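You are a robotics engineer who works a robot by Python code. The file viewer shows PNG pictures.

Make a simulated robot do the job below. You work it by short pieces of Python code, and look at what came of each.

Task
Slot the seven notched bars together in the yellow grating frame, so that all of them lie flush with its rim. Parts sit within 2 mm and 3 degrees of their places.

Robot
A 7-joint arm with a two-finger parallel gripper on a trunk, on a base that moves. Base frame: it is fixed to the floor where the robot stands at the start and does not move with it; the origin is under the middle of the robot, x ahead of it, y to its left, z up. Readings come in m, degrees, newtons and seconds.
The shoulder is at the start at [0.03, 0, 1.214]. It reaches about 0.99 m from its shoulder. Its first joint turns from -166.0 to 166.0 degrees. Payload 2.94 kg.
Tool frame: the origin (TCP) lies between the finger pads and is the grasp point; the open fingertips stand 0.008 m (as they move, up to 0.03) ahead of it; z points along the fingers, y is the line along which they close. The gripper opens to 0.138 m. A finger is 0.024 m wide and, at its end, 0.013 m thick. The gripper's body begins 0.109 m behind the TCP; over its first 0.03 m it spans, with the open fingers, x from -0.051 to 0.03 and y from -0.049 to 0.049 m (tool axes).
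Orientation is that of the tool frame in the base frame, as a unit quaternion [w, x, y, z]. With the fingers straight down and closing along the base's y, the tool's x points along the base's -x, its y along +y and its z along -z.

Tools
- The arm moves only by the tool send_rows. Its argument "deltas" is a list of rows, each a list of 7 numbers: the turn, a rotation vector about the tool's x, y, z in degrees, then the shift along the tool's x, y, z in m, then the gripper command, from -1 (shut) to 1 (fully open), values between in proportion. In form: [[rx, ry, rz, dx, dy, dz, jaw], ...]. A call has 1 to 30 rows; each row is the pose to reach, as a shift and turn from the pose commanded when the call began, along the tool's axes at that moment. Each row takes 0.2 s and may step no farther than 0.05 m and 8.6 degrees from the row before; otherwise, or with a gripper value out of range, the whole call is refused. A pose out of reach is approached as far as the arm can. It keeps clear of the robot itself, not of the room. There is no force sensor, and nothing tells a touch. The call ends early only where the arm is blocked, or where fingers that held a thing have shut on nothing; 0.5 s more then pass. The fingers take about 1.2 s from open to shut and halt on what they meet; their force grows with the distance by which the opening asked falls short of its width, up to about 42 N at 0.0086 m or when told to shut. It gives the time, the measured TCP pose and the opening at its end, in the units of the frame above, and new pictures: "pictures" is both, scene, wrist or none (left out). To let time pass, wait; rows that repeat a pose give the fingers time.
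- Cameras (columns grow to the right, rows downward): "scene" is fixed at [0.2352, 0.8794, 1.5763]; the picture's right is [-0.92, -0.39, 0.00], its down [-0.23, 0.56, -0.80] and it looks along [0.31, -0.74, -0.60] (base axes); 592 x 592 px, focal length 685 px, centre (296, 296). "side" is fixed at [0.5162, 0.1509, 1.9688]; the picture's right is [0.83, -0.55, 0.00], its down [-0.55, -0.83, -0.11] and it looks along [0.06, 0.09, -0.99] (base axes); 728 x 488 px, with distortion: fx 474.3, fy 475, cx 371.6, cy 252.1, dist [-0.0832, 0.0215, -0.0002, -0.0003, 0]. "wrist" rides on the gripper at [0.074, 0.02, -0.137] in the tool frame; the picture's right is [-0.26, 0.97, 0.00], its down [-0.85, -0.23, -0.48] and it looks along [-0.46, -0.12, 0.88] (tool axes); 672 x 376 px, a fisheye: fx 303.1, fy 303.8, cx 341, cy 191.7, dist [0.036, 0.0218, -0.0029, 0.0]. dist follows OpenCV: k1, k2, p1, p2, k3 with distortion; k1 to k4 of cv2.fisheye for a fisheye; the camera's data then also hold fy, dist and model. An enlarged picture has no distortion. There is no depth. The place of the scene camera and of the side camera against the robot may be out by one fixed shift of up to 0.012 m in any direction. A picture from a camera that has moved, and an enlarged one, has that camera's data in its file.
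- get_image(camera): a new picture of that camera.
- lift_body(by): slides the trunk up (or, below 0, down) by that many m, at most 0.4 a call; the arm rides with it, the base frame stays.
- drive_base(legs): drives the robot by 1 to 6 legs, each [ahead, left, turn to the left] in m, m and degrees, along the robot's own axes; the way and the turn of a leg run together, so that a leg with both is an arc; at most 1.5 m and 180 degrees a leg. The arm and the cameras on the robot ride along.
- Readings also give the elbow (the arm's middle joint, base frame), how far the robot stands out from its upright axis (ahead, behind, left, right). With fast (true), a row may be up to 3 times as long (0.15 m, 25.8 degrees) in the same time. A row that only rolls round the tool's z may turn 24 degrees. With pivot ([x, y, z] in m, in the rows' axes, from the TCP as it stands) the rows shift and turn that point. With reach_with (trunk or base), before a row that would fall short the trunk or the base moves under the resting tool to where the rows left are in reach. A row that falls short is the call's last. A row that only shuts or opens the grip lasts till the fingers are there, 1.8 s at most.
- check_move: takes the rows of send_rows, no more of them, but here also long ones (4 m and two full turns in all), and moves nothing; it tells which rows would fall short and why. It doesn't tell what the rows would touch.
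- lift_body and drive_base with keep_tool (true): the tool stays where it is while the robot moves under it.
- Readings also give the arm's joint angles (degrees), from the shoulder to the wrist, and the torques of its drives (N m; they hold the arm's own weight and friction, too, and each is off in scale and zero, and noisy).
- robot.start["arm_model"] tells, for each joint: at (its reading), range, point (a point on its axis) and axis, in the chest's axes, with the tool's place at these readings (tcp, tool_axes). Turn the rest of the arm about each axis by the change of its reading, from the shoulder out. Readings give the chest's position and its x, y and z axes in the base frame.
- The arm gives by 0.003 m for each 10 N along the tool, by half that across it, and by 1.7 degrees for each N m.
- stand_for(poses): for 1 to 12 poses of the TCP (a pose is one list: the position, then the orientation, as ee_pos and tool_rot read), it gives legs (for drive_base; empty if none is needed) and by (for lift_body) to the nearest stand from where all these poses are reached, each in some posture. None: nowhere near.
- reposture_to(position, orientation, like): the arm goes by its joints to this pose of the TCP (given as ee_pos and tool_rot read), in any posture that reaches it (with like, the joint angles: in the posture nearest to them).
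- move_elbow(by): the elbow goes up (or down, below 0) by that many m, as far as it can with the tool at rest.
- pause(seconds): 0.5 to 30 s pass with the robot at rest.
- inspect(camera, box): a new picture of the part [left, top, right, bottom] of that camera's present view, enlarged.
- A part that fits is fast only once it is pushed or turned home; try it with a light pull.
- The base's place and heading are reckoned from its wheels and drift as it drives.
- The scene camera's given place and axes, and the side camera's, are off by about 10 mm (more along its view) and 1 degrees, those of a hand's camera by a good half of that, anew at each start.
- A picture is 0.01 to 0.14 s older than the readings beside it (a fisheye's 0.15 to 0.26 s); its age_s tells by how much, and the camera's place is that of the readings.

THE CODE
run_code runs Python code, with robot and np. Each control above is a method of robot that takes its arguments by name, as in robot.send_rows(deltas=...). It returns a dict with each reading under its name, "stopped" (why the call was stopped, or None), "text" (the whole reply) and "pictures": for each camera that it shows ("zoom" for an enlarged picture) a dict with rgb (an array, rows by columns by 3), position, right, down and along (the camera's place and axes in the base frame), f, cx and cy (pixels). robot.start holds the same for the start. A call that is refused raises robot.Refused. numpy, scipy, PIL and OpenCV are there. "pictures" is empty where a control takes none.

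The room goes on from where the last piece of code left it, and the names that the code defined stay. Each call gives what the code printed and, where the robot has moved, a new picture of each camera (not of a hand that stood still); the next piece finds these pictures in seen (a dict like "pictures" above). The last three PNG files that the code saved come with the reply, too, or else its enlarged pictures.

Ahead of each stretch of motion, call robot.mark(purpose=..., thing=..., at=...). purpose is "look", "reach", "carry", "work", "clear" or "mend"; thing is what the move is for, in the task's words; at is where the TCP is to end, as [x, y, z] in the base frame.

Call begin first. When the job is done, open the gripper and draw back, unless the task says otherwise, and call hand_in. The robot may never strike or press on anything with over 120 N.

Request:
begin()

```text
The code runs in /workdir/runs/start0.
time: 0.0
ee_pos: [0.4501, -0.123, 1.2569]
tool_rot: [0.0, 0.0, 1.0, 0.0]
width: 0.138
joint angles: [15.7, 8.7, -0.7, 92.7, 0.1, 78.6, -16.4]
joint torques: [-0.09, -12.3, 0.33, -9.27, -0.14, 0.06, 0.06]
elbow: [0.114, -0.0243, 1.5639]
trunk travel left (down, up): [-0.434, 0.019]
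robot x, y, heading: [-0.0002, -0.0013, -0.3]
stands out: [0.501, 0.283, 0.283, 0.283]
chest position: [0.0008, -0.0008, 1.2142]
chest axes: [[1.0, 0.0, 0.0], [0.0, 1.0, 0.0], [0.0, 0.0, 1.0]]
at 0 s; pictures: scene, wrist, side
```

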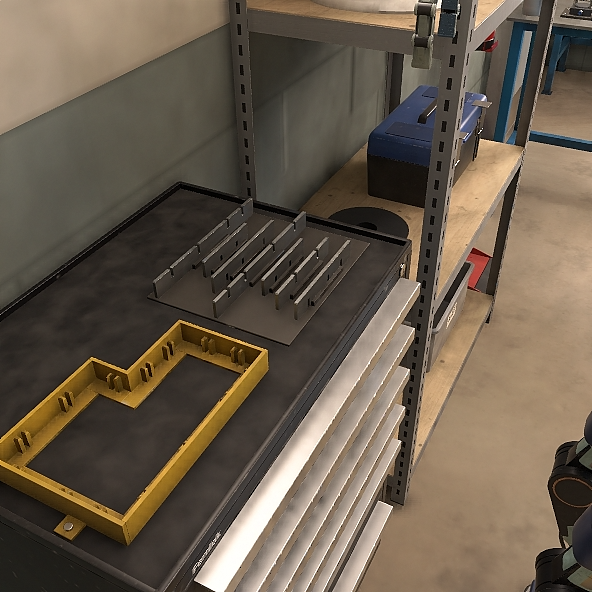

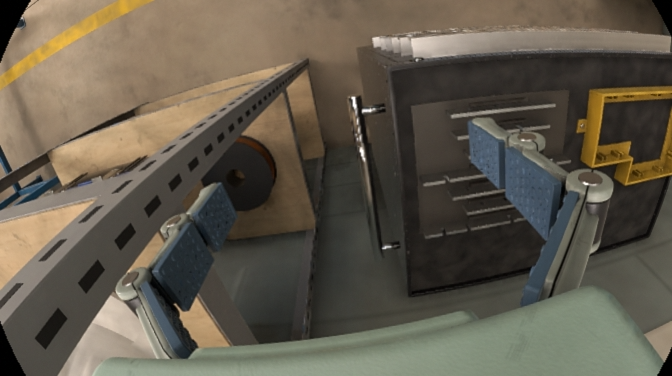

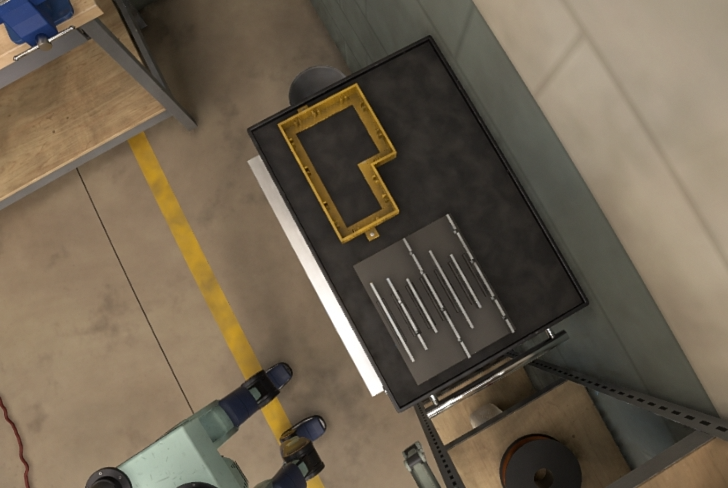

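```python
print(robot.start.keys())
print(robot.start['arm_model'])
for k,v in robot.start['pictures'].items():
    print(k,{a:b for a,b in v.items() if a!='rgb'})
from PIL import Image
def save(p,name):
    Image.fromarray(np.asarray(p['rgb']).astype(np.uint8)).save(name)
r=robot.inspect(camera='scene',box=[140,170,380,370]); print(r['text']); Zb=r['pictures']['zoom'];print({a:b for a,b in Zb.items() if a!='rgb'},Zb['rgb'].shape); save(Zb,'a.png')
r=robot.inspect(camera='scene',box=[0,300,280,560]); Zf=r['pictures']['zoom']; save(Zf,'b.png')
r=robot.inspect(camera='side',box=[260,70,420,250]); Zfs=r['pictures']['zoom']; save(Zfs,'c.png')
```

```text
dict_keys(['stopped', 'text', 'time', 'ee_pos', 'tool_rot', 'width', 'joint angles', 'joint torques', 'elbow', 'trunk travel left (down, up)', 'robot x, y, heading', 'stands out', 'chest position', 'chest axes', 'pictures', 'arm_model'])
{'at': [15.7, 8.67, -0.68, 92.73, 0.1, 78.6, -16.4], 'range': [[-164.0, 164.0], [-84.0, 118.0], [-147.0, 147.0], [2.0, 147.0], [-164.0, 164.0], [-115.0, 115.0], [-172.0, 172.0]], 'point': [[0.03, 0.0, -0.14], [0.03, 0.0, 0.0], [0.0457, -0.0044, 0.1068], [0.1147, -0.0242, 0.3507], [0.2265, -0.0571, 0.3621], [0.4503, -0.1229, 0.3151], [0.4503, -0.1229, 0.2451]], 'axis': [[0.0, 0.0, -1.0], [0.2706, 0.9627, 0.0], [0.1451, -0.0408, 0.9886], [0.2819, 0.9594, -0.0018], [0.9404, -0.2767, -0.1976], [0.2823, 0.9593, 0.0], [0.0, 0.0, -1.0]], 'slides': [False, False, False, False, False, False, False], 'tcp': [0.4503, -0.1229, 0.0431], 'tool_axes': [[-1.0, -0.0001, 0.0], [-0.0001, 1.0, 0.0], [0.0, 0.0, -1.0]]}
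scene {'position': array([0.2352, 0.8794, 1.5763]), 'right': array([-0.9227, -0.3855,  0.    ]), 'down': array([-0.2325,  0.5565, -0.7977]), 'along': array([ 0.3075, -0.736 , -0.6031]), 'f': 685.2, 'cx': 296.0, 'cy': 296.0, 'age_s': 0.03}
wrist {'position': array([ 0.3771, -0.103 ,  1.3944]), 'right': array([0.2614, 0.9652, 0.001 ]), 'down': array([ 0.8488, -0.2303,  0.4758]), 'along': array([ 0.4595, -0.1236, -0.8795]), 'f': 303.1, 'cx': 341.0, 'cy': 191.7, 'fy': 303.8, 'dist': array([ 0.036 ,  0.0218, -0.0029,  0.    ]), 'model': 'fisheye', 'age_s': 0.19}
side {'position': array([0.5162, 0.1509, 1.9688]), 'right': array([ 0.8341, -0.5517,  0.    ]), 'down': array([-0.5485, -0.8293, -0.1072]), 'along': array([ 0.0591,  0.0894, -0.9942]), 'f': 474.3, 'cx': 371.6, 'cy': 252.1, 'fy': 475.0, 'dist': array([-0.0832,  0.0215, -0.0002, -0.0003,  0.    ]), 'model': 'radial', 'age_s': 0.042}
2.47 times; it has an f, cx and cy of its own
{'position': array([0.2352, 0.8794, 1.5763]), 'right': array([-0.9227, -0.3855,  0.    ]), 'down': array([-0.2325,  0.5565, -0.7977]), 'along': array([ 0.3075, -0.736 , -0.6031]), 'f': 1690.3, 'cx': 384.8, 'cy': 360.1, 'age_s': 0.03} (592, 592, 3)
at 0 s; pictures: a.png, b.png, c.png
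```

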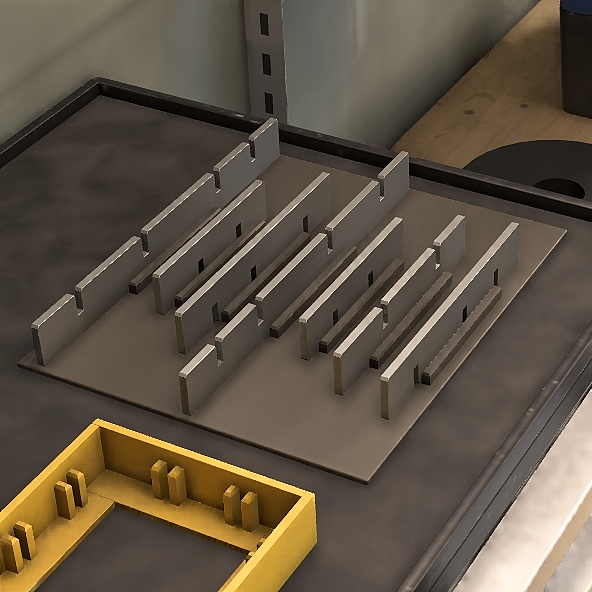

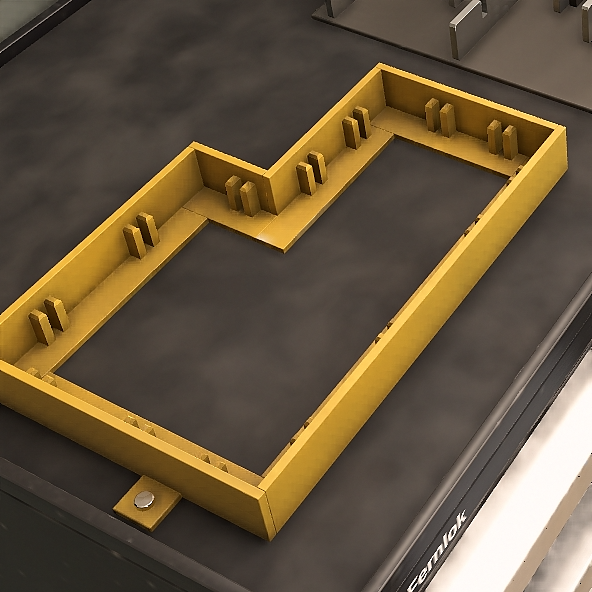

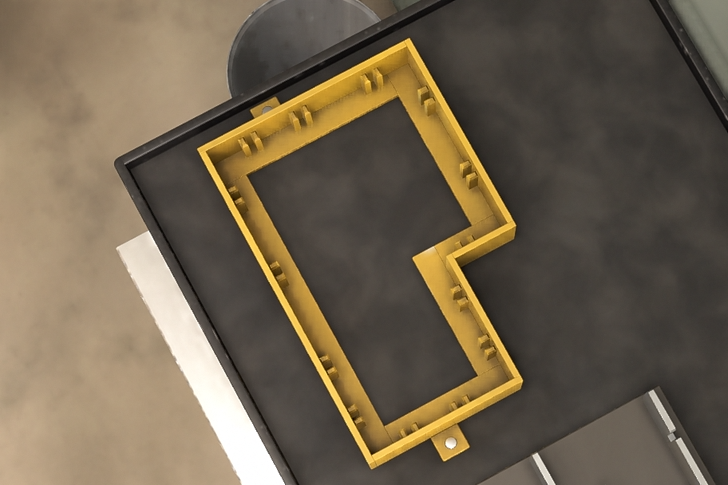

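```python
r=robot.inspect(camera='side',box=[340,200,540,395]); Zbs=r['pictures']['zoom']; save(Zbs,'a.png'); print(r['text'],{a:b for a,b in Zbs.items() if a!='rgb'})
r=robot.inspect(camera='scene',box=[145,190,275,320]); Zb1=r['pictures']['zoom']; save(Zb1,'b.png')
r=robot.inspect(camera='scene',box=[240,205,360,325]); Zb2=r['pictures']['zoom']; save(Zb2,'c.png')
```

```text
2.45 times; it has an f, cx and cy of its own {'position': array([0.5162, 0.1509, 1.9688]), 'right': array([ 0.8341, -0.5517,  0.    ]), 'down': array([-0.5485, -0.8293, -0.1072]), 'along': array([ 0.0591,  0.0894, -0.9942]), 'f': 1162.8, 'cx': 192.8, 'cy': 128.9, 'age_s': 0.042}
at 0 s; pictures: a.png, b.png, c.png
```

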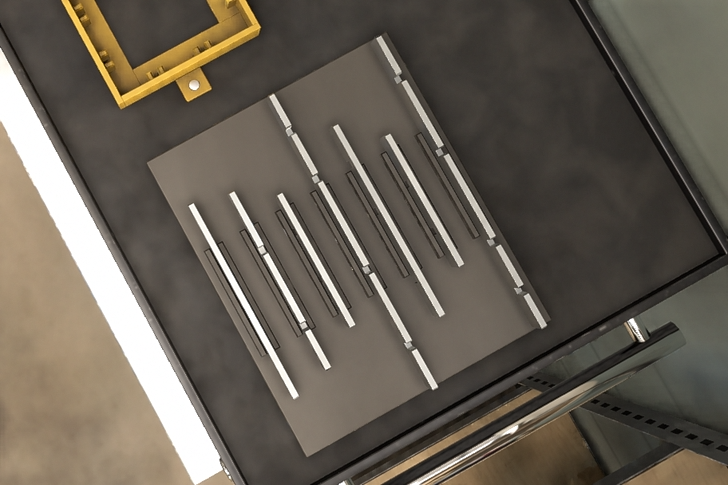

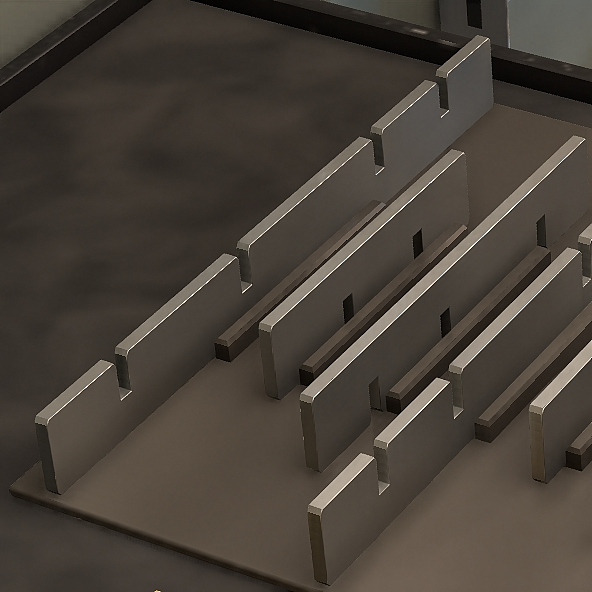

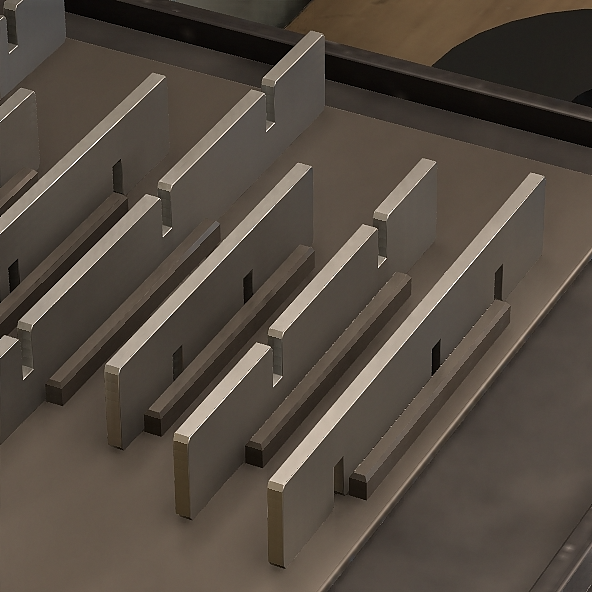

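```python
import cv2
from scipy.spatial.transform import Rotation as Rot
from scipy.optimize import least_squares
np.set_printoptions(precision=4,suppress=True,linewidth=150)
def camR(p):
    R=np.array([p['right'],p['down'],p['along']],float)
    U,_,Vt=np.linalg.svd(R); return U@Vt
def Kmat(p): return np.array([[p['f'],0,p['cx']],[0,p.get('fy',p['f']),p['cy']],[0,0,1.]])
def proj(p,X):
    X=np.atleast_2d(np.asarray(X,float)); c=(X-p['position'])@camR(p).T
    m=p.get('model')
    if m=='fisheye':
        r=np.hypot(c[:,0],c[:,1]); th=np.arctan2(r,c[:,2]); k=p['dist']
        td=th*(1+k[0]*th**2+k[1]*th**4+k[2]*th**6+k[3]*th**8)
        xy=c[:,:2]*(td/np.maximum(r,1e-12))[:,None]
    else:
        xy=c[:,:2]/c[:,2:]
        if m=='radial':
            k1,k2,p1,p2,k3=p['dist']; x,y=xy.T; r2=x*x+y*y; s=1+k1*r2+k2*r2**2+k3*r2**3
            xy=np.stack([x*s+2*p1*x*y+p2*(r2+2*x*x),y*s+p1*(r2+2*y*y)+2*p2*x*y],1)
    return xy*[p['f'],p.get('fy',p['f'])]+[p['cx'],p['cy']]
def ray(p,uv):
    uv=np.atleast_2d(np.asarray(uv,float)); m=p.get('model')
    if m=='fisheye': xy=cv2.fisheye.undistortPoints(uv[:,None],Kmat(p),np.array(p['dist'],float))[:,0]
    elif m=='radial': xy=cv2.undistortPoints(uv[:,None],Kmat(p),np.array(p['dist'],float))[:,0]
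    else: xy=(uv-[p['cx'],p['cy']])/[p['f'],p.get('fy',p['f'])]
    d=np.c_[xy,np.ones(len(xy))]@camR(p)
    return d/np.linalg.norm(d,axis=1,keepdims=True)
def onz(p,uv,z):
    d=ray(p,uv); return p['position']+d*((z-p['position'][2])/d[:,2])[:,None]
def tri(*obs):
    A=np.zeros((3,3));b=np.zeros(3);L=[]
    for p,uv in obs:
        d=ray(p,uv)[0];M=np.eye(3)-np.outer(d,d);A+=M;b+=M@p['position'];L.append((M,p['position']))
    X=np.linalg.solve(A,b)
    return X,[round(float(np.linalg.norm(M@(X-o))),4) for M,o in L]
for a,b in [((381,64),(522,381)),((566,127),(371,462)),((265,490),(198,150)),((194,142),(516,224)),((269,171),(455,259))]:
    print(tri((Zf,a),(Zfs,b)))
print('bars')
for a,b in [((35,324),(379,38)),((274,119),(544,327)),((183,374),(272,96)),((405,152),(435,388)),((384,378),(192,205)),((515,223),(296,398))]:
    print(tri((Zb,a),(Zbs,b)))
print('mat')
for a,b in [((18,364),(386,32)),((367,481),(148,162)),((567,230),(306,456))]:
    print(tri((Zb,a),(Zbs,b)))
```

```text
(array([0.6641, 0.277 , 0.9908]), [0.0066, 0.0066])
(array([0.529 , 0.2887, 0.9923]), [0.0072, 0.0072])
(array([0.5516, 0.5749, 0.9947]), [0.007, 0.007])
(array([0.7307, 0.3846, 0.9907]), [0.0071, 0.0071])
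(array([0.6747, 0.3881, 0.99  ]), [0.0066, 0.0066])
bars
(array([0.7442, 0.2135, 0.9912]), [0.006, 0.006])
(array([ 0.7202, -0.0621,  0.9924]), [0.0063, 0.0063])
(array([0.6404, 0.2227, 0.9909]), [0.006, 0.006])
(array([ 0.6164, -0.0527,  0.9934]), [0.0062, 0.0062])
(array([0.5328, 0.1834, 0.9916]), [0.0059, 0.0059])
(array([0.5168, 0.0041, 0.9936]), [0.0057, 0.0057])
mat
(array([0.7596, 0.2164, 0.9591]), [0.0065, 0.0065])
(array([0.5216, 0.2365, 0.9611]), [0.0066, 0.0066])
(array([ 0.4964, -0.0449,  0.9642]), [0.0064, 0.0064])
at 0 s; pictures: none, as the robot has not moved
```

```python
def tiles(cam,box,w,h,ov=0.15):
    out=[]
    nx=int(np.ceil((box[2]-box[0]-w)/(w*(1-ov))))+1; ny=int(np.ceil((box[3]-box[1]-h)/(h*(1-ov))))+1
    for y in np.linspace(box[1],box[3]-h,ny):
        for x in np.linspace(box[0],box[2]-w,nx):
            out.append(robot.inspect(camera=cam,box=[int(x),int(y),int(x)+w,int(y)+h])['pictures']['zoom'])
    return out
Tside=tiles('side',[265,70,535,400],122,82)
Tscene=tiles('scene',[0,185,380,555],99,99)
print(len(Tside),len(Tscene))
for t in Tside[:3]+Tscene[:2]: print({a:b for a,b in t.items() if a!='rgb'},t['rgb'].shape)
def mosaic(T):
    f=T[0]['f']
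    lo=np.min([[-t['cx']*f/t['f'],-t['cy']*f/t['f']] for t in T],0); hi=np.max([[(t['rgb'].shape[1]-t['cx'])*f/t['f'],(t['rgb'].shape[0]-t['cy'])*f/t['f']] for t in T],0)
    W,H=np.ceil(hi-lo).astype(int); cx,cy=-lo
    acc=np.zeros((H,W,3),np.float32); ws=np.zeros((H,W),np.float32)
    for t in T:
        s=f/t['f']; M=np.array([[s,0,cx-s*t['cx']],[0,s,cy-s*t['cy']]])
        h,w=t['rgb'].shape[:2]
        wt=np.outer(np.minimum(np.arange(h),np.arange(h)[::-1]),np.minimum(np.arange(w),np.arange(w)[::-1])).astype(np.float32)
        ww=cv2.warpAffine(wt,M,(W,H)); acc+=cv2.warpAffine(t['rgb'].astype(np.float32),M,(W,H),flags=cv2.INTER_CUBIC)*ww[...,None]; ws+=ww
    p={k:T[0][k] for k in['position','right','down','along','f']}; p.update(cx=cx,cy=cy,rgb=np.clip(acc/np.maximum(ws,1e-6)[...,None],0,255).astype(np.uint8)); return p
Mside=mosaic(Tside); Mscene=mosaic(Tscene)
print(Mside['rgb'].shape,Mscene['rgb'].shape)
save(Mside,'a.png'); save(Mscene,'b.png')
```

```text
15 25
{'position': array([0.5162, 0.1509, 1.9688]), 'right': array([ 0.8341, -0.5517,  0.    ]), 'down': array([-0.5485, -0.8293, -0.1072]), 'along': array([ 0.0591,  0.0894, -0.9942]), 'f': 2726.9, 'cx': 630.2, 'cy': 1062.0, 'age_s': 0.042} (485, 728, 3)
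{'position': array([0.5162, 0.1509, 1.9688]), 'right': array([ 0.8341, -0.5517,  0.    ]), 'down': array([-0.5485, -0.8293, -0.1072]), 'along': array([ 0.0591,  0.0894, -0.9942]), 'f': 2732.6, 'cx': 197.3, 'cy': 1063.2, 'age_s': 0.042} (485, 728, 3)
{'position': array([0.5162, 0.1509, 1.9688]), 'right': array([ 0.8341, -0.5517,  0.    ]), 'down': array([-0.5485, -0.8293, -0.1072]), 'along': array([ 0.0591,  0.0894, -0.9942]), 'f': 2695.9, 'cx': -228.9, 'cy': 1055.9, 'age_s': 0.042} (485, 728, 3)
{'position': array([0.2352, 0.8794, 1.5763]), 'right': array([-0.9227, -0.3855,  0.    ]), 'down': array([-0.2325,  0.5565, -0.7977]), 'along': array([ 0.3075, -0.736 , -0.6031]), 'f': 4097.6, 'cx': 1770.0, 'cy': 663.8, 'age_s': 0.03} (592, 592, 3)
{'position': array([0.2352, 0.8794, 1.5763]), 'right': array([-0.9227, -0.3855,  0.    ]), 'down': array([-0.2325,  0.5565, -0.7977]), 'along': array([ 0.3075, -0.736 , -0.6031]), 'f': 4097.6, 'cx': 1351.4, 'cy': 663.8, 'age_s': 0.03} (592, 592, 3)
(1933, 1599, 3) (2213, 2273, 3)
at 0 s; pictures: a.png
```

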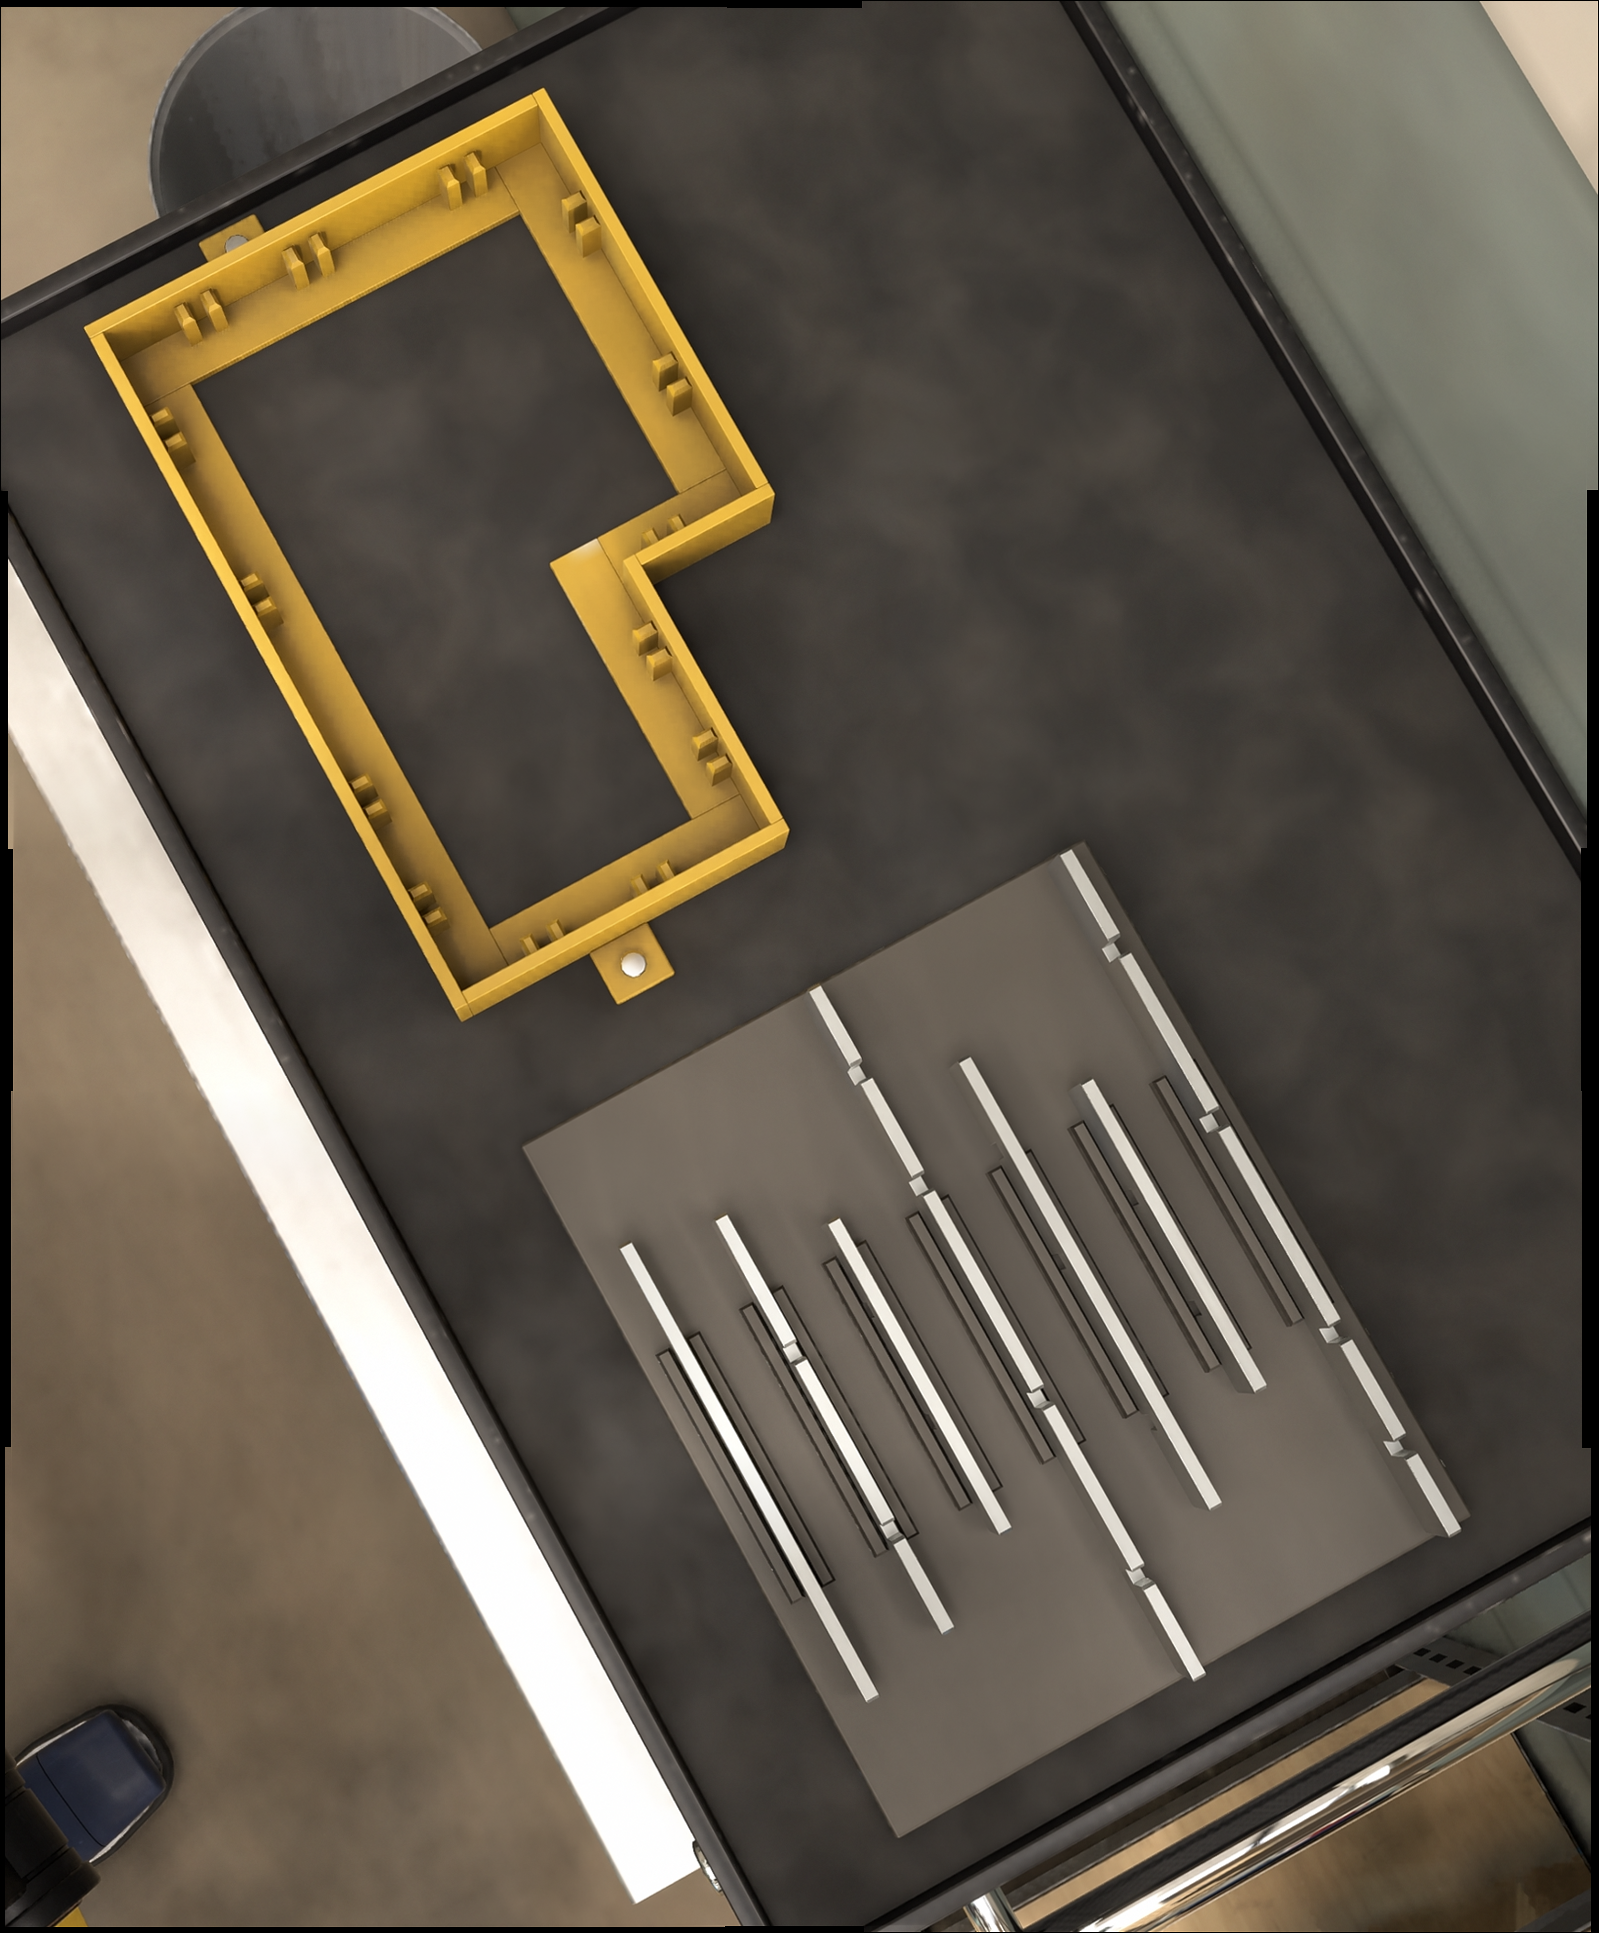

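```python
def crop(p,box,s=1):
    q=dict(p); im=p['rgb'][box[1]:box[3],box[0]:box[2]]
    if s!=1: im=cv2.resize(im,None,fx=s,fy=s,interpolation=cv2.INTER_CUBIC)
    q['rgb']=im; q['f']=p['f']*s; q['cx']=(p['cx']-box[0]+.5)*s-.5; q['cy']=(p['cy']-box[1]+.5)*s-.5
    if 'fy' in q: q['fy']=p['fy']*s
    return q
S1=crop(Mscene,[850,50,2250,1000]); save(S1,'a.png')
S2=crop(Mscene,[0,780,1650,2200]); save(S2,'b.png')
```

```text
at 0 s; pictures: a.png, b.png
```

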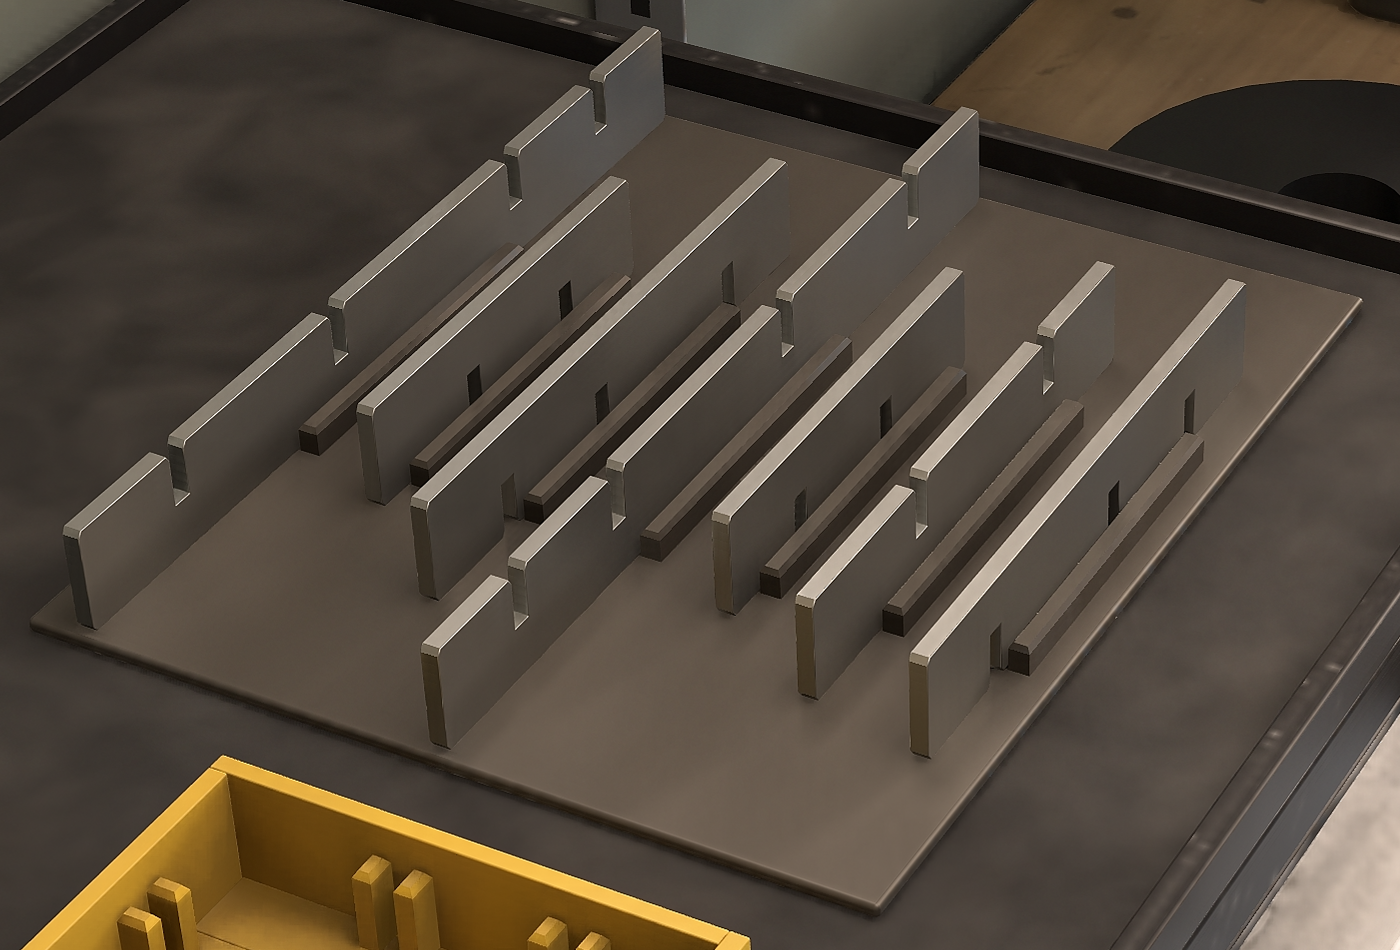

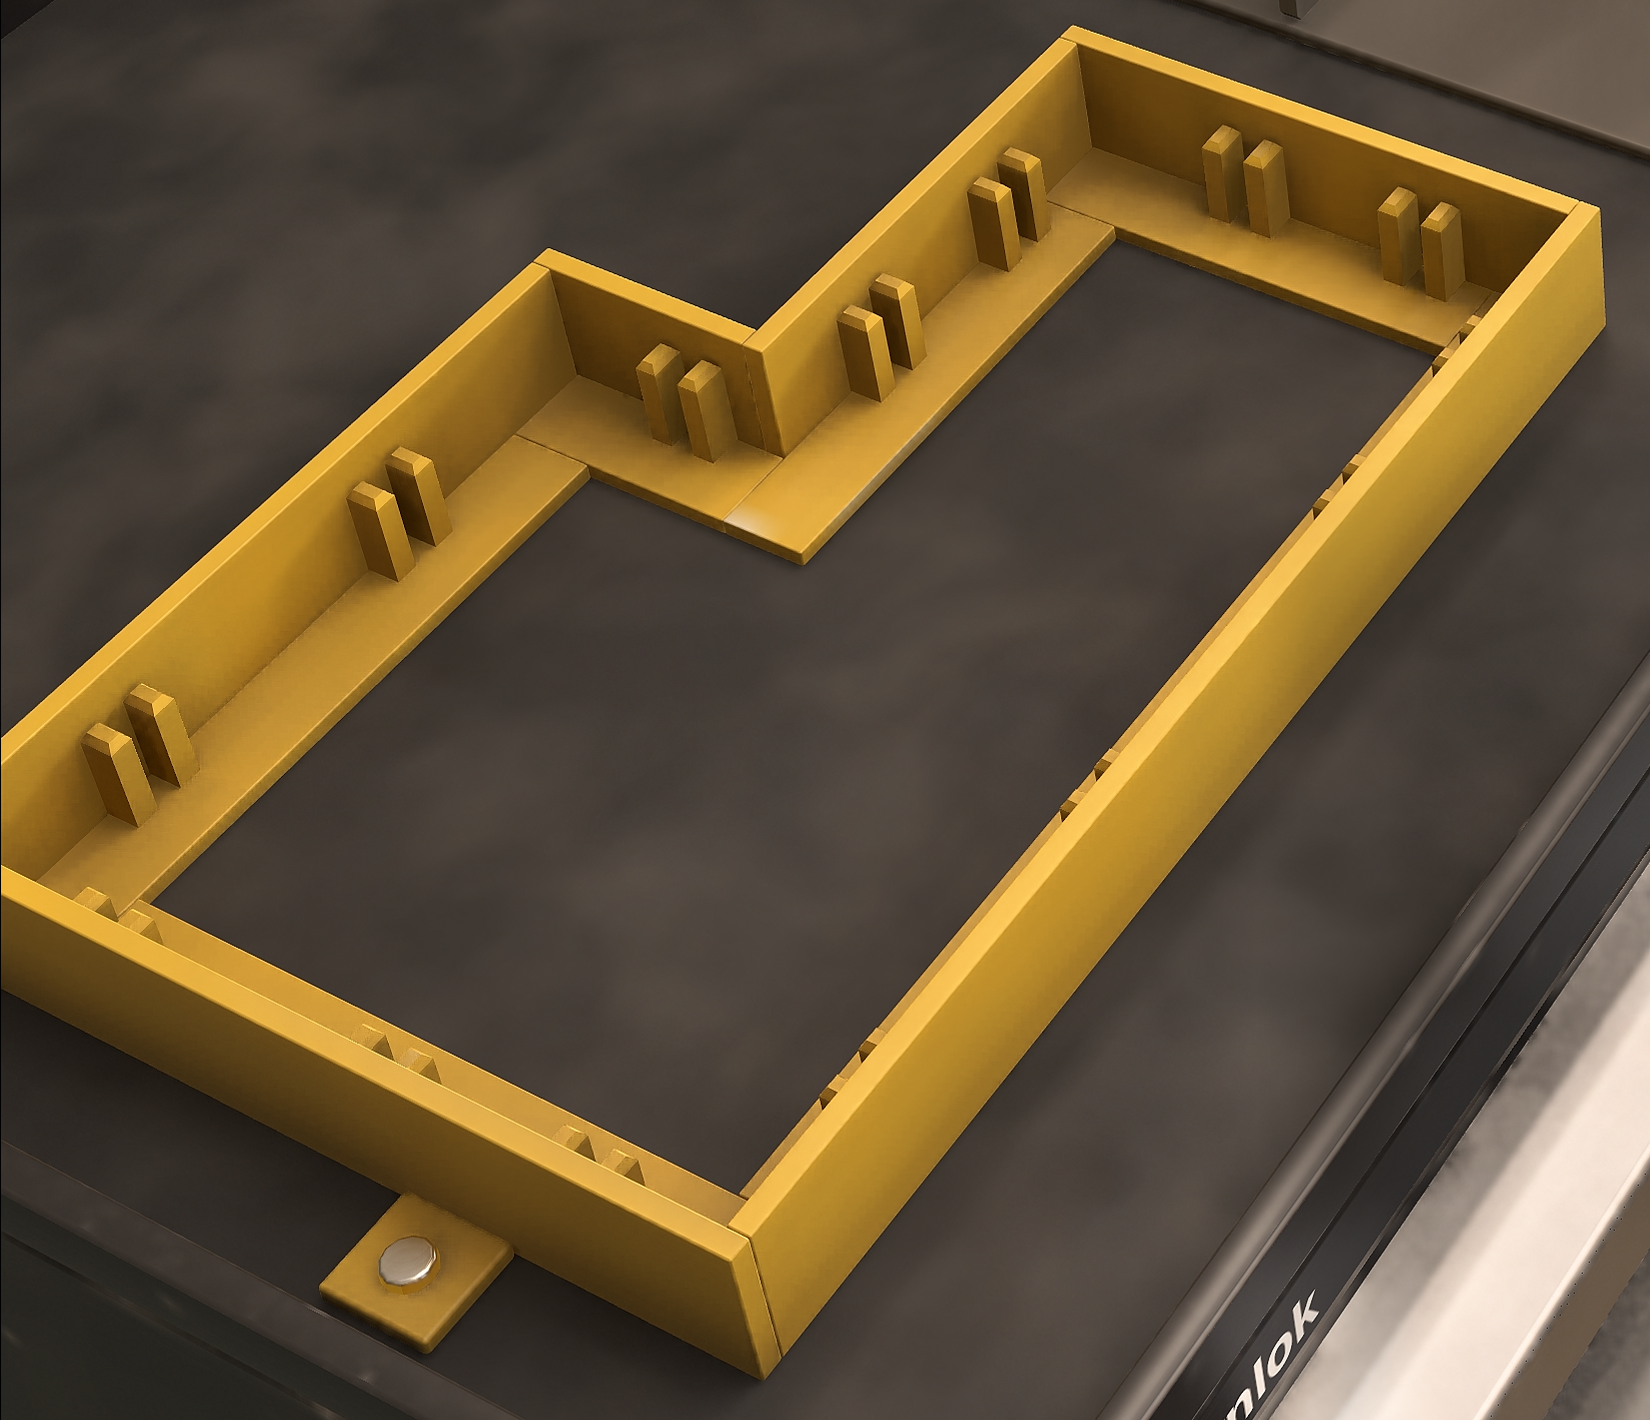

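```python
import copy
corr=[ # name, side uv, scene pic, scene uv, level
('F0',(462,1021),S2,(1600,207),'rim'),('F1',(789,830),S2,(1072,25),'rim'),('F3',(774,494),S2,(549,248),'rim'),('F5',(84,328),S2,(737,1247),'rim'),
('Fi',(623,562),S2,(764,353),'rim'),
('L1',(550,564),S2,(803,553),'ledge'),('L2',(692,817),S2,(1113,227),'ledge'),('L3',(681,492),S2,(586,467),'ledge'),
('M0',(523,1146),S1,(879,908),'mat'),('M1',(898,1837),S1,(1361,298),'mat'),('M2',(1084,842),S1,(30,622),'mat'),
('B1a',(627,1247),S1,(921,652),'bar'),('B1b',(871,1696),S1,(1237,281),'bar'),
('B2a',(722,1219),S1,(807,596),'bar'),('B2b',(946,1628),S1,(1105,263),'bar'),
('B3a',(834,1222),S1,(722,512),'bar'),('B3b',(1004,1528),S1,(954,269),'bar'),
('B4a',(816,989),S1,(432,643),'bar'),('B4b',(1198,1675),S1,(969,109),'bar'),
('B5a',(965,1061),S1,(421,500),'bar'),('B5b',(1214,1504),S1,(778,160),'bar'),
('B6a',(1088,1083),S1,(367,403),'bar'),('B6b',(1259,1386),S1,(619,178),'bar'),
('B7a',(1066,853),S1,(73,526),'bar'),('B7b',(1453,1531),S1,(651,27),'bar')]
def adj(p,x):
    q=dict(p); R=camR(p)@Rot.from_rotvec(x[:3]).as_matrix().T
    q['right'],q['down'],q['along']=R; q['position']=p['position']+x[3:6]; return q
X0=np.array([tri((Mside,c[1]),(c[2],c[3]))[0] for c in corr])
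lv=['rim','ledge','mat','bar']
def res(x):
    cs,cc=x[:6],x[6:12]; z=x[12:16]; XY=x[16:].reshape(-1,2); r=[]
    for c,xy in zip(corr,XY):
        X=[*xy,z[lv.index(c[4])]]
        r+=list(proj(adj(Mside,cs),X)[0]-c[1]); r+=list(proj(adj(c[2],cc),X)[0]-c[3])
    return np.r_[r,cs[:3]/0.012,cs[3:]/0.01,cc[:3]/0.012,cc[3:]/0.01]
s=least_squares(res,np.r_[np.zeros(12),.992,.962,.96,.992,X0[:,:2].ravel()],x_scale=0.01)
print(s.x[:16]); 
for c,xy,r in zip(corr,s.x[16:].reshape(-1,2),s.fun[:-12].reshape(-1,4)): print(c[0],xy,r.round(1))
cs0,cc0=s.x[:6],s.x[6:12]; z0=s.x[12:16]; P0={c[0]:np.r_[xy,z0[lv.index(c[4])]] for c,xy in zip(corr,s.x[16:].reshape(-1,2))}
```

```text
[-0.0172 -0.004  -0.0026 -0.0004  0.001   0.0022  0.0068 -0.0106  0.0026  0.0004 -0.001  -0.0022  0.9747  0.9434  0.9434  0.9765]
F0 [0.5378 0.2745] [-1.5 -4.9  1.9 -3.4]
F1 [0.6776 0.2648] [1.6 0.8 0.2 1.8]
F3 [0.7442 0.374 ] [1.2 0.  0.4 1.1]
F5 [0.5628 0.5696] [ 0.9  1.3 -0.2  0.7]
Fi [0.6822 0.3839] [-0.1 -0.4  0.1 -0.2]
L1 [0.6635 0.4061] [-0.3 -0.6  0.2 -0.3]
L2 [0.6544 0.2929] [ 1.2  1.2 -0.2  1.4]
L3 [0.7213 0.4022] [-0.9 -0.9  0.1 -0.9]
M0 [0.5303 0.2239] [-1.4  1.9 -1.4 -0.2]
M1 [ 0.5061 -0.0659] [ 1.4 -0.2  0.7  1.3]
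M2 [0.7742 0.2033] [-0.2 -1.7  0.9 -0.9]
B1a [0.5417 0.1699] [-0.   0.8 -0.5  0.4]
B1b [ 0.5258 -0.0124] [0.4 0.1 0.1 0.5]
B2a [0.5761 0.1595] [-0.6  0.4 -0.4 -0.4]
B2b [ 0.5619 -0.0076] [0.8 0.  0.3 0.9]
B3a [0.6098 0.1358] [ 0.2  0.3 -0.1  0.4]
B3b [0.5991 0.0102] [ 0.   0.5 -0.3  0.4]
B4a [0.6518 0.2103] [-0.4  1.1 -0.8  0.2]
B4b [ 0.6279 -0.0713] [-0.3 -0.7  0.4 -1. ]
B5a [0.6826 0.1586] [-1.2 -0.3 -0.3 -1.5]
B5b [ 0.6673 -0.0247] [-0.3 -0.  -0.1 -0.4]
B6a [0.7159 0.1263] [ 0.1  0.7 -0.4  0.5]
B6b [0.7049 0.0009] [-0.6  0.8 -0.7 -0.1]
B7a [0.7577 0.2013] [ 0.   0.2 -0.1  0.1]
B7b [ 0.7341 -0.0807] [-0.1 -0.4  0.2 -0.4]
at 0 s; pictures: none, as the robot has not moved
```

```python
from PIL import ImageDraw
def rect(p,O,ex,ey,xr,yr,res=0.0002,grid=0.01,gcol=(0,255,255)):
    xs=np.arange(xr[0],xr[1],res); ys=np.arange(yr[0],yr[1],res)
    X=O+xs[None,:,None]*ex+ys[:,None,None]*ey
    uv=proj(p,X.reshape(-1,3)).reshape(len(ys),len(xs),2).astype(np.float32)
    im=cv2.remap(np.ascontiguousarray(p['rgb']).astype(np.uint8),uv[...,0],uv[...,1],cv2.INTER_CUBIC)
    return im
A=adj(Mside,cs0); C=adj(Mscene,cc0)
ev=P0['F5']-P0['F0']; ev/=np.linalg.norm(ev); eu=np.array([ev[1],-ev[0],0]); print(np.degrees(np.arctan2(eu[1],eu[0])))
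def loc(X,O=P0['F0']): X=np.atleast_2d(X)-O; return np.c_[X@eu,X@ev]*1000
for k in ['F0','F1','Fi','F3','F5']: print(k,loc(P0[k]))
zg=z0[0]-0.011
g={'top':[(184,312),(209,299),(292,255),(317,242),(448,174),(473,161)],
'bot':[(530,947),(556,933),(640,887),(665,873),(650,540),(676,526)],
'near':[(420,892),(434,917),(360,783),(374,808),(250,581),(264,606),(160,416),(174,441)],
'far':[(705,739),(718,764),(644,632),(658,657),(665,363),(679,388),(574,202),(587,227)]}
for k,v in g.items():
    L=loc(onz(A,v,zg)); print(k,L.reshape(-1,2,2).mean(1).round(1).tolist(), np.diff(L.reshape(-1,2,2),axis=1).round(1).tolist())
# bars: notch positions, from the +y end
zb=z0[3]
for b,pts in {'B2':[(792,1352),(890,1531)],'B4':[(860,1072),(924,1184),(1042,1398),(1143,1577)],'B7':[(1119,947),(1218,1120),(1340,1332),(1405,1447)]}.items():
    a=P0[b+'a'];e=P0[b+'b'];d=(e-a)/np.linalg.norm(e-a); m=(a+e)/2
    print(b,np.linalg.norm(e-a),(onz(A,pts,zb)-m)@-d*1000)
ims=[]
for i in range(1,8):
    b='B%d'%i; a=P0[b+'a'];e=P0[b+'b'];d=(a-e)/np.linalg.norm(e-a); m=(a+e)/2; n=np.array([-d[1],d[0],0])
    print(b,m,np.linalg.norm(e-a),np.degrees(np.arctan2(-d[0],d[1])))
    im=rect(C,m+n*0.003,d,np.array([0,0,-1.]),(-.15,.15),(-.005,.037)); ims.append(im)
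im=np.clip(np.vstack(ims)*1.6,0,255).astype(np.uint8); Image.fromarray(im).save('a.png')
```

```text
-4.840706324079955
F0 [[0. 0.]]
F1 [[140.0781   2.0499]]
Fi [[134.6015 121.1404]]
F3 [[197.2169 116.5426]]
F5 [[  0.    296.132]]
top [[41.7, 288.8], [88.3, 289.0], [155.9, 288.9]] [[[10.7, -0.0]], [[10.8, -0.0]], [[10.9, -0.0]]]
bot [[40.7, 11.7], [87.4, 11.9], [154.9, 126.3]] [[[11.0, -0.0]], [[10.7, 0.2]], [[11.3, 0.0]]]
near [[9.1, 44.2], [9.0, 91.2], [9.3, 179.0], [9.4, 251.7]] [[[0.1, -10.8]], [[0.1, -10.9]], [[0.1, -11.0]], [[0.1, -11.1]]]
far [[130.3, 44.1], [130.1, 90.8], [187.5, 178.4], [187.3, 250.6]] [[[-0.3, -10.7]], [[0.0, -10.9]], [[-0.0, -11.1]], [[-0.4, -11.1]]]
B2 0.16761734865548236 [ 29.3654 -43.8429]
B4 0.2825707793892024 [ 107.0375   59.9172  -28.4257 -101.7936]
B7 0.28300100722487026 [ 101.6787   28.6352  -59.8874 -107.1966]
B1 [0.5338 0.0787 0.9765] 0.1829989877348167 -4.971813082846357
B2 [0.569  0.076  0.9765] 0.16761734865548236 -4.8469387263436445
B3 [0.6045 0.073  0.9765] 0.1260144226446586 -4.874142627041228
B4 [0.6399 0.0695 0.9765] 0.2825707793892024 -4.857366770493877
B5 [0.675  0.0669 0.9765] 0.18389764129408123 -4.780298021391475
B6 [0.7104 0.0636 0.9765] 0.12589272449679098 -5.013884640926724
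B7 [0.7459 0.0603 0.9765] 0.28300100722487026 -4.775582271799726
at 0 s; pictures: a.png
```

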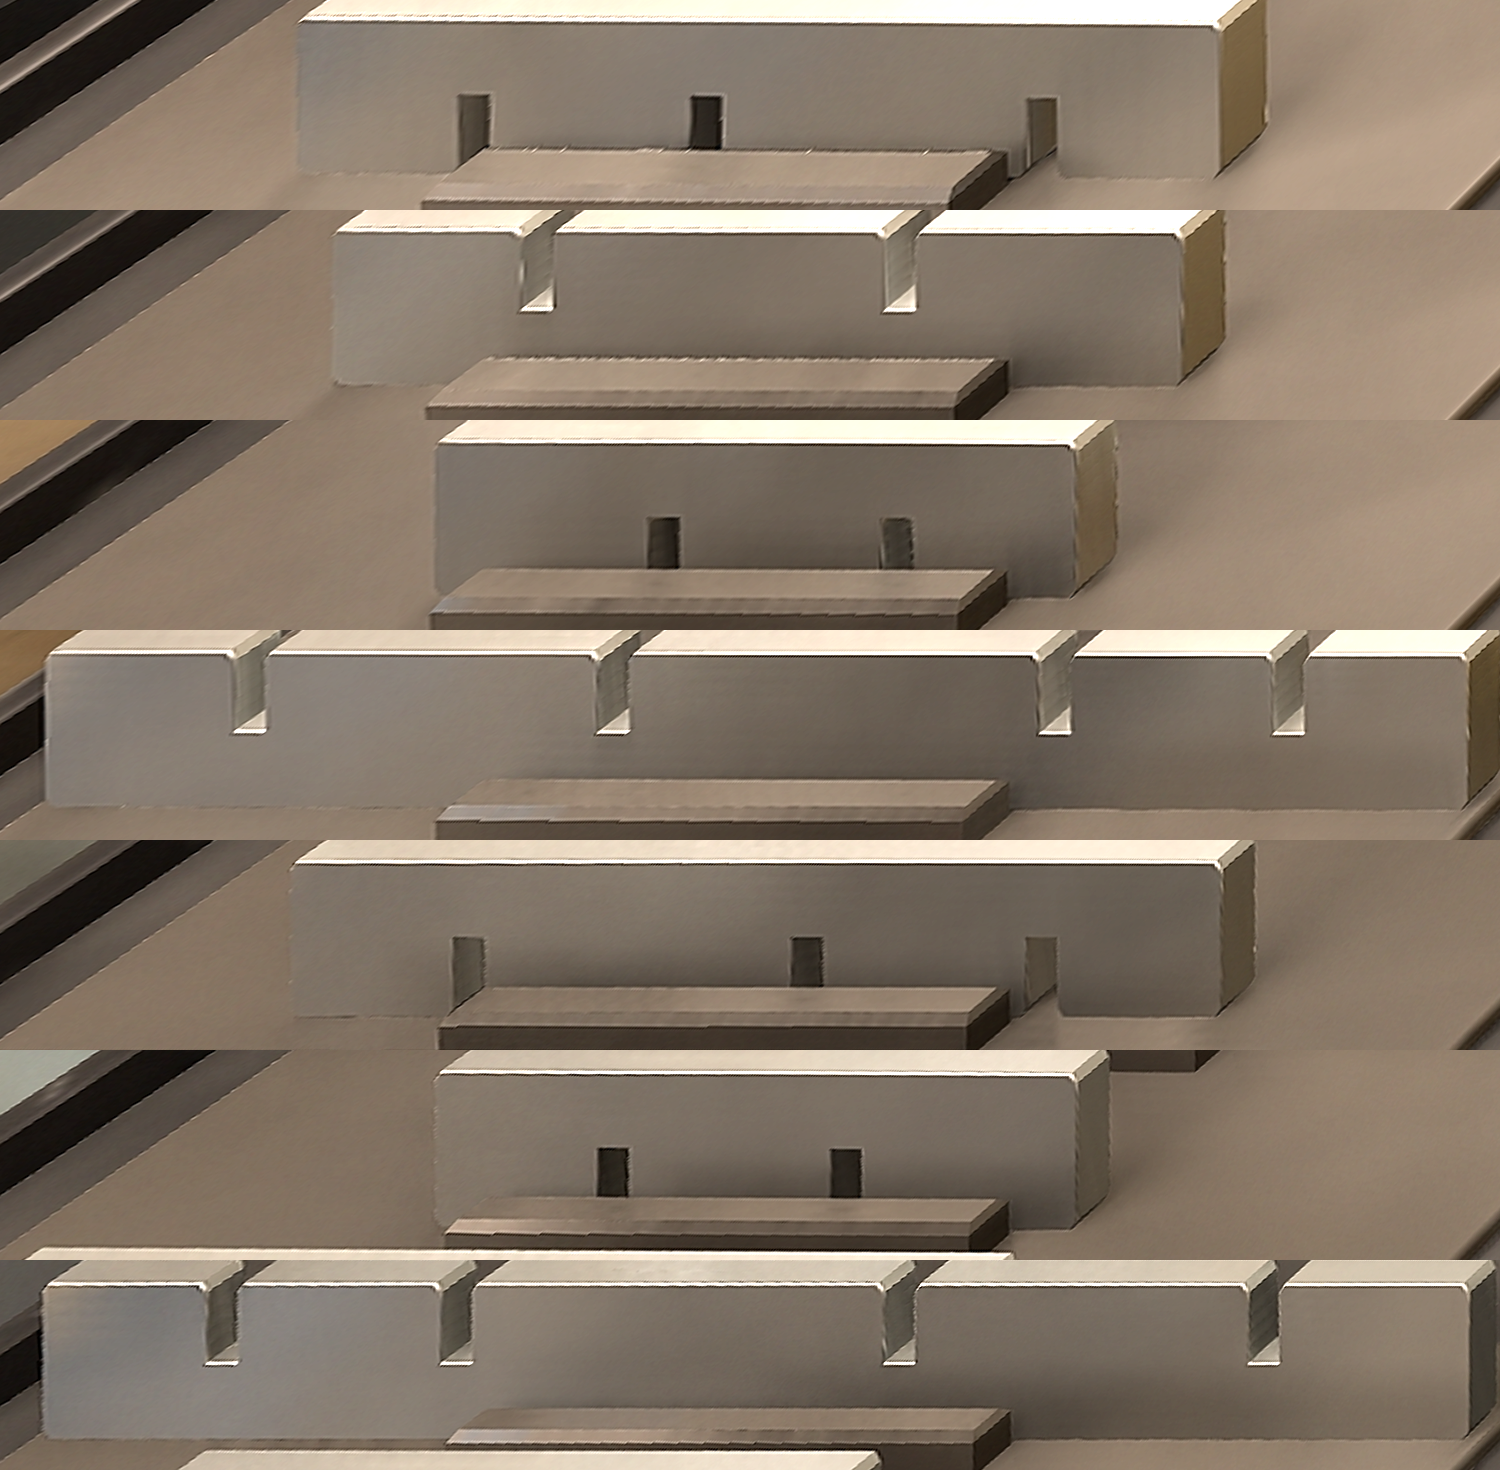

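```python
R0=np.diag([-1.,1,-1])
def Rpsi(psi): return Rot.from_euler('z',psi,degrees=True).as_matrix()@R0
def quat(R): q=Rot.from_matrix(R).as_quat(); return [q[3],q[0],q[1],q[2]]
def q2R(q): return Rot.from_quat([q[1],q[2],q[3],q[0]]).as_matrix()
def fr(u,v): return P0['F0']+eu*u/1000+ev*v/1000
poses=[]
for xy,psi in [((.746,.06),-94.8),((.534,.079),85.2),(fr(88,150)[:2],-94.8),(fr(155,207)[:2],-94.8),(fr(110,251)[:2],-4.8),(fr(41,150)[:2],85.2)]:
    for z in (0.99,1.08): poses.append([*map(float,xy),z,*map(float,quat(Rpsi(psi)))])
print(robot.stand_for(poses=poses)['text'])
r=robot.inspect(camera='wrist',box=[400,80,672,250]); W0=r['pictures']['zoom']; print(r['text'],{a:b for a,b in W0.items() if a!='rgb'},W0['rgb'].shape); save(W0,'a.png')
print(r.keys())
sd=robot.start['pictures']['side']
print('handle',onz(sd,[(248,161),(375,396)],0.92),'top edge',onz(sd,[(248,130),(399,411)],0.96),'foot',onz(sd,[(292,370),(326,424)],0.03))
r=robot.inspect(camera='scene',box=[380,0,480,100]); save(r['pictures']['zoom'],'b.png')
r=robot.inspect(camera='side',box=[60,280,460,488]); save(r['pictures']['zoom'],'c.png')
```

```text
legs: [[0.075, 0.225, 0.0]]
by: 0.0
1.41 times; it has an f, cx and cy of its own {'position': array([ 0.3771, -0.103 ,  1.3944]), 'right': array([0.2614, 0.9652, 0.001 ]), 'down': array([ 0.8488, -0.2303,  0.4758]), 'along': array([ 0.4595, -0.1236, -0.8795]), 'f': 426.6, 'cx': -84.4, 'cy': 399.6, 'age_s': 0.19} (672, 672, 3)
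dict_keys(['stopped', 'text', '1.41 times; it has an f, cx and cy of its own', 'pictures'])
handle [[ 0.4581  0.5762  0.92  ]
 [ 0.4117 -0.0204  0.92  ]] top edge [[ 0.4974  0.6208  0.96  ]
 [ 0.4403 -0.0673  0.96  ]] foot [[ 0.1003  0.104   0.03  ]
 [ 0.0982 -0.1504  0.03  ]]
at 0 s; pictures: scene, wrist, side, a.png, b.png, c.png
```

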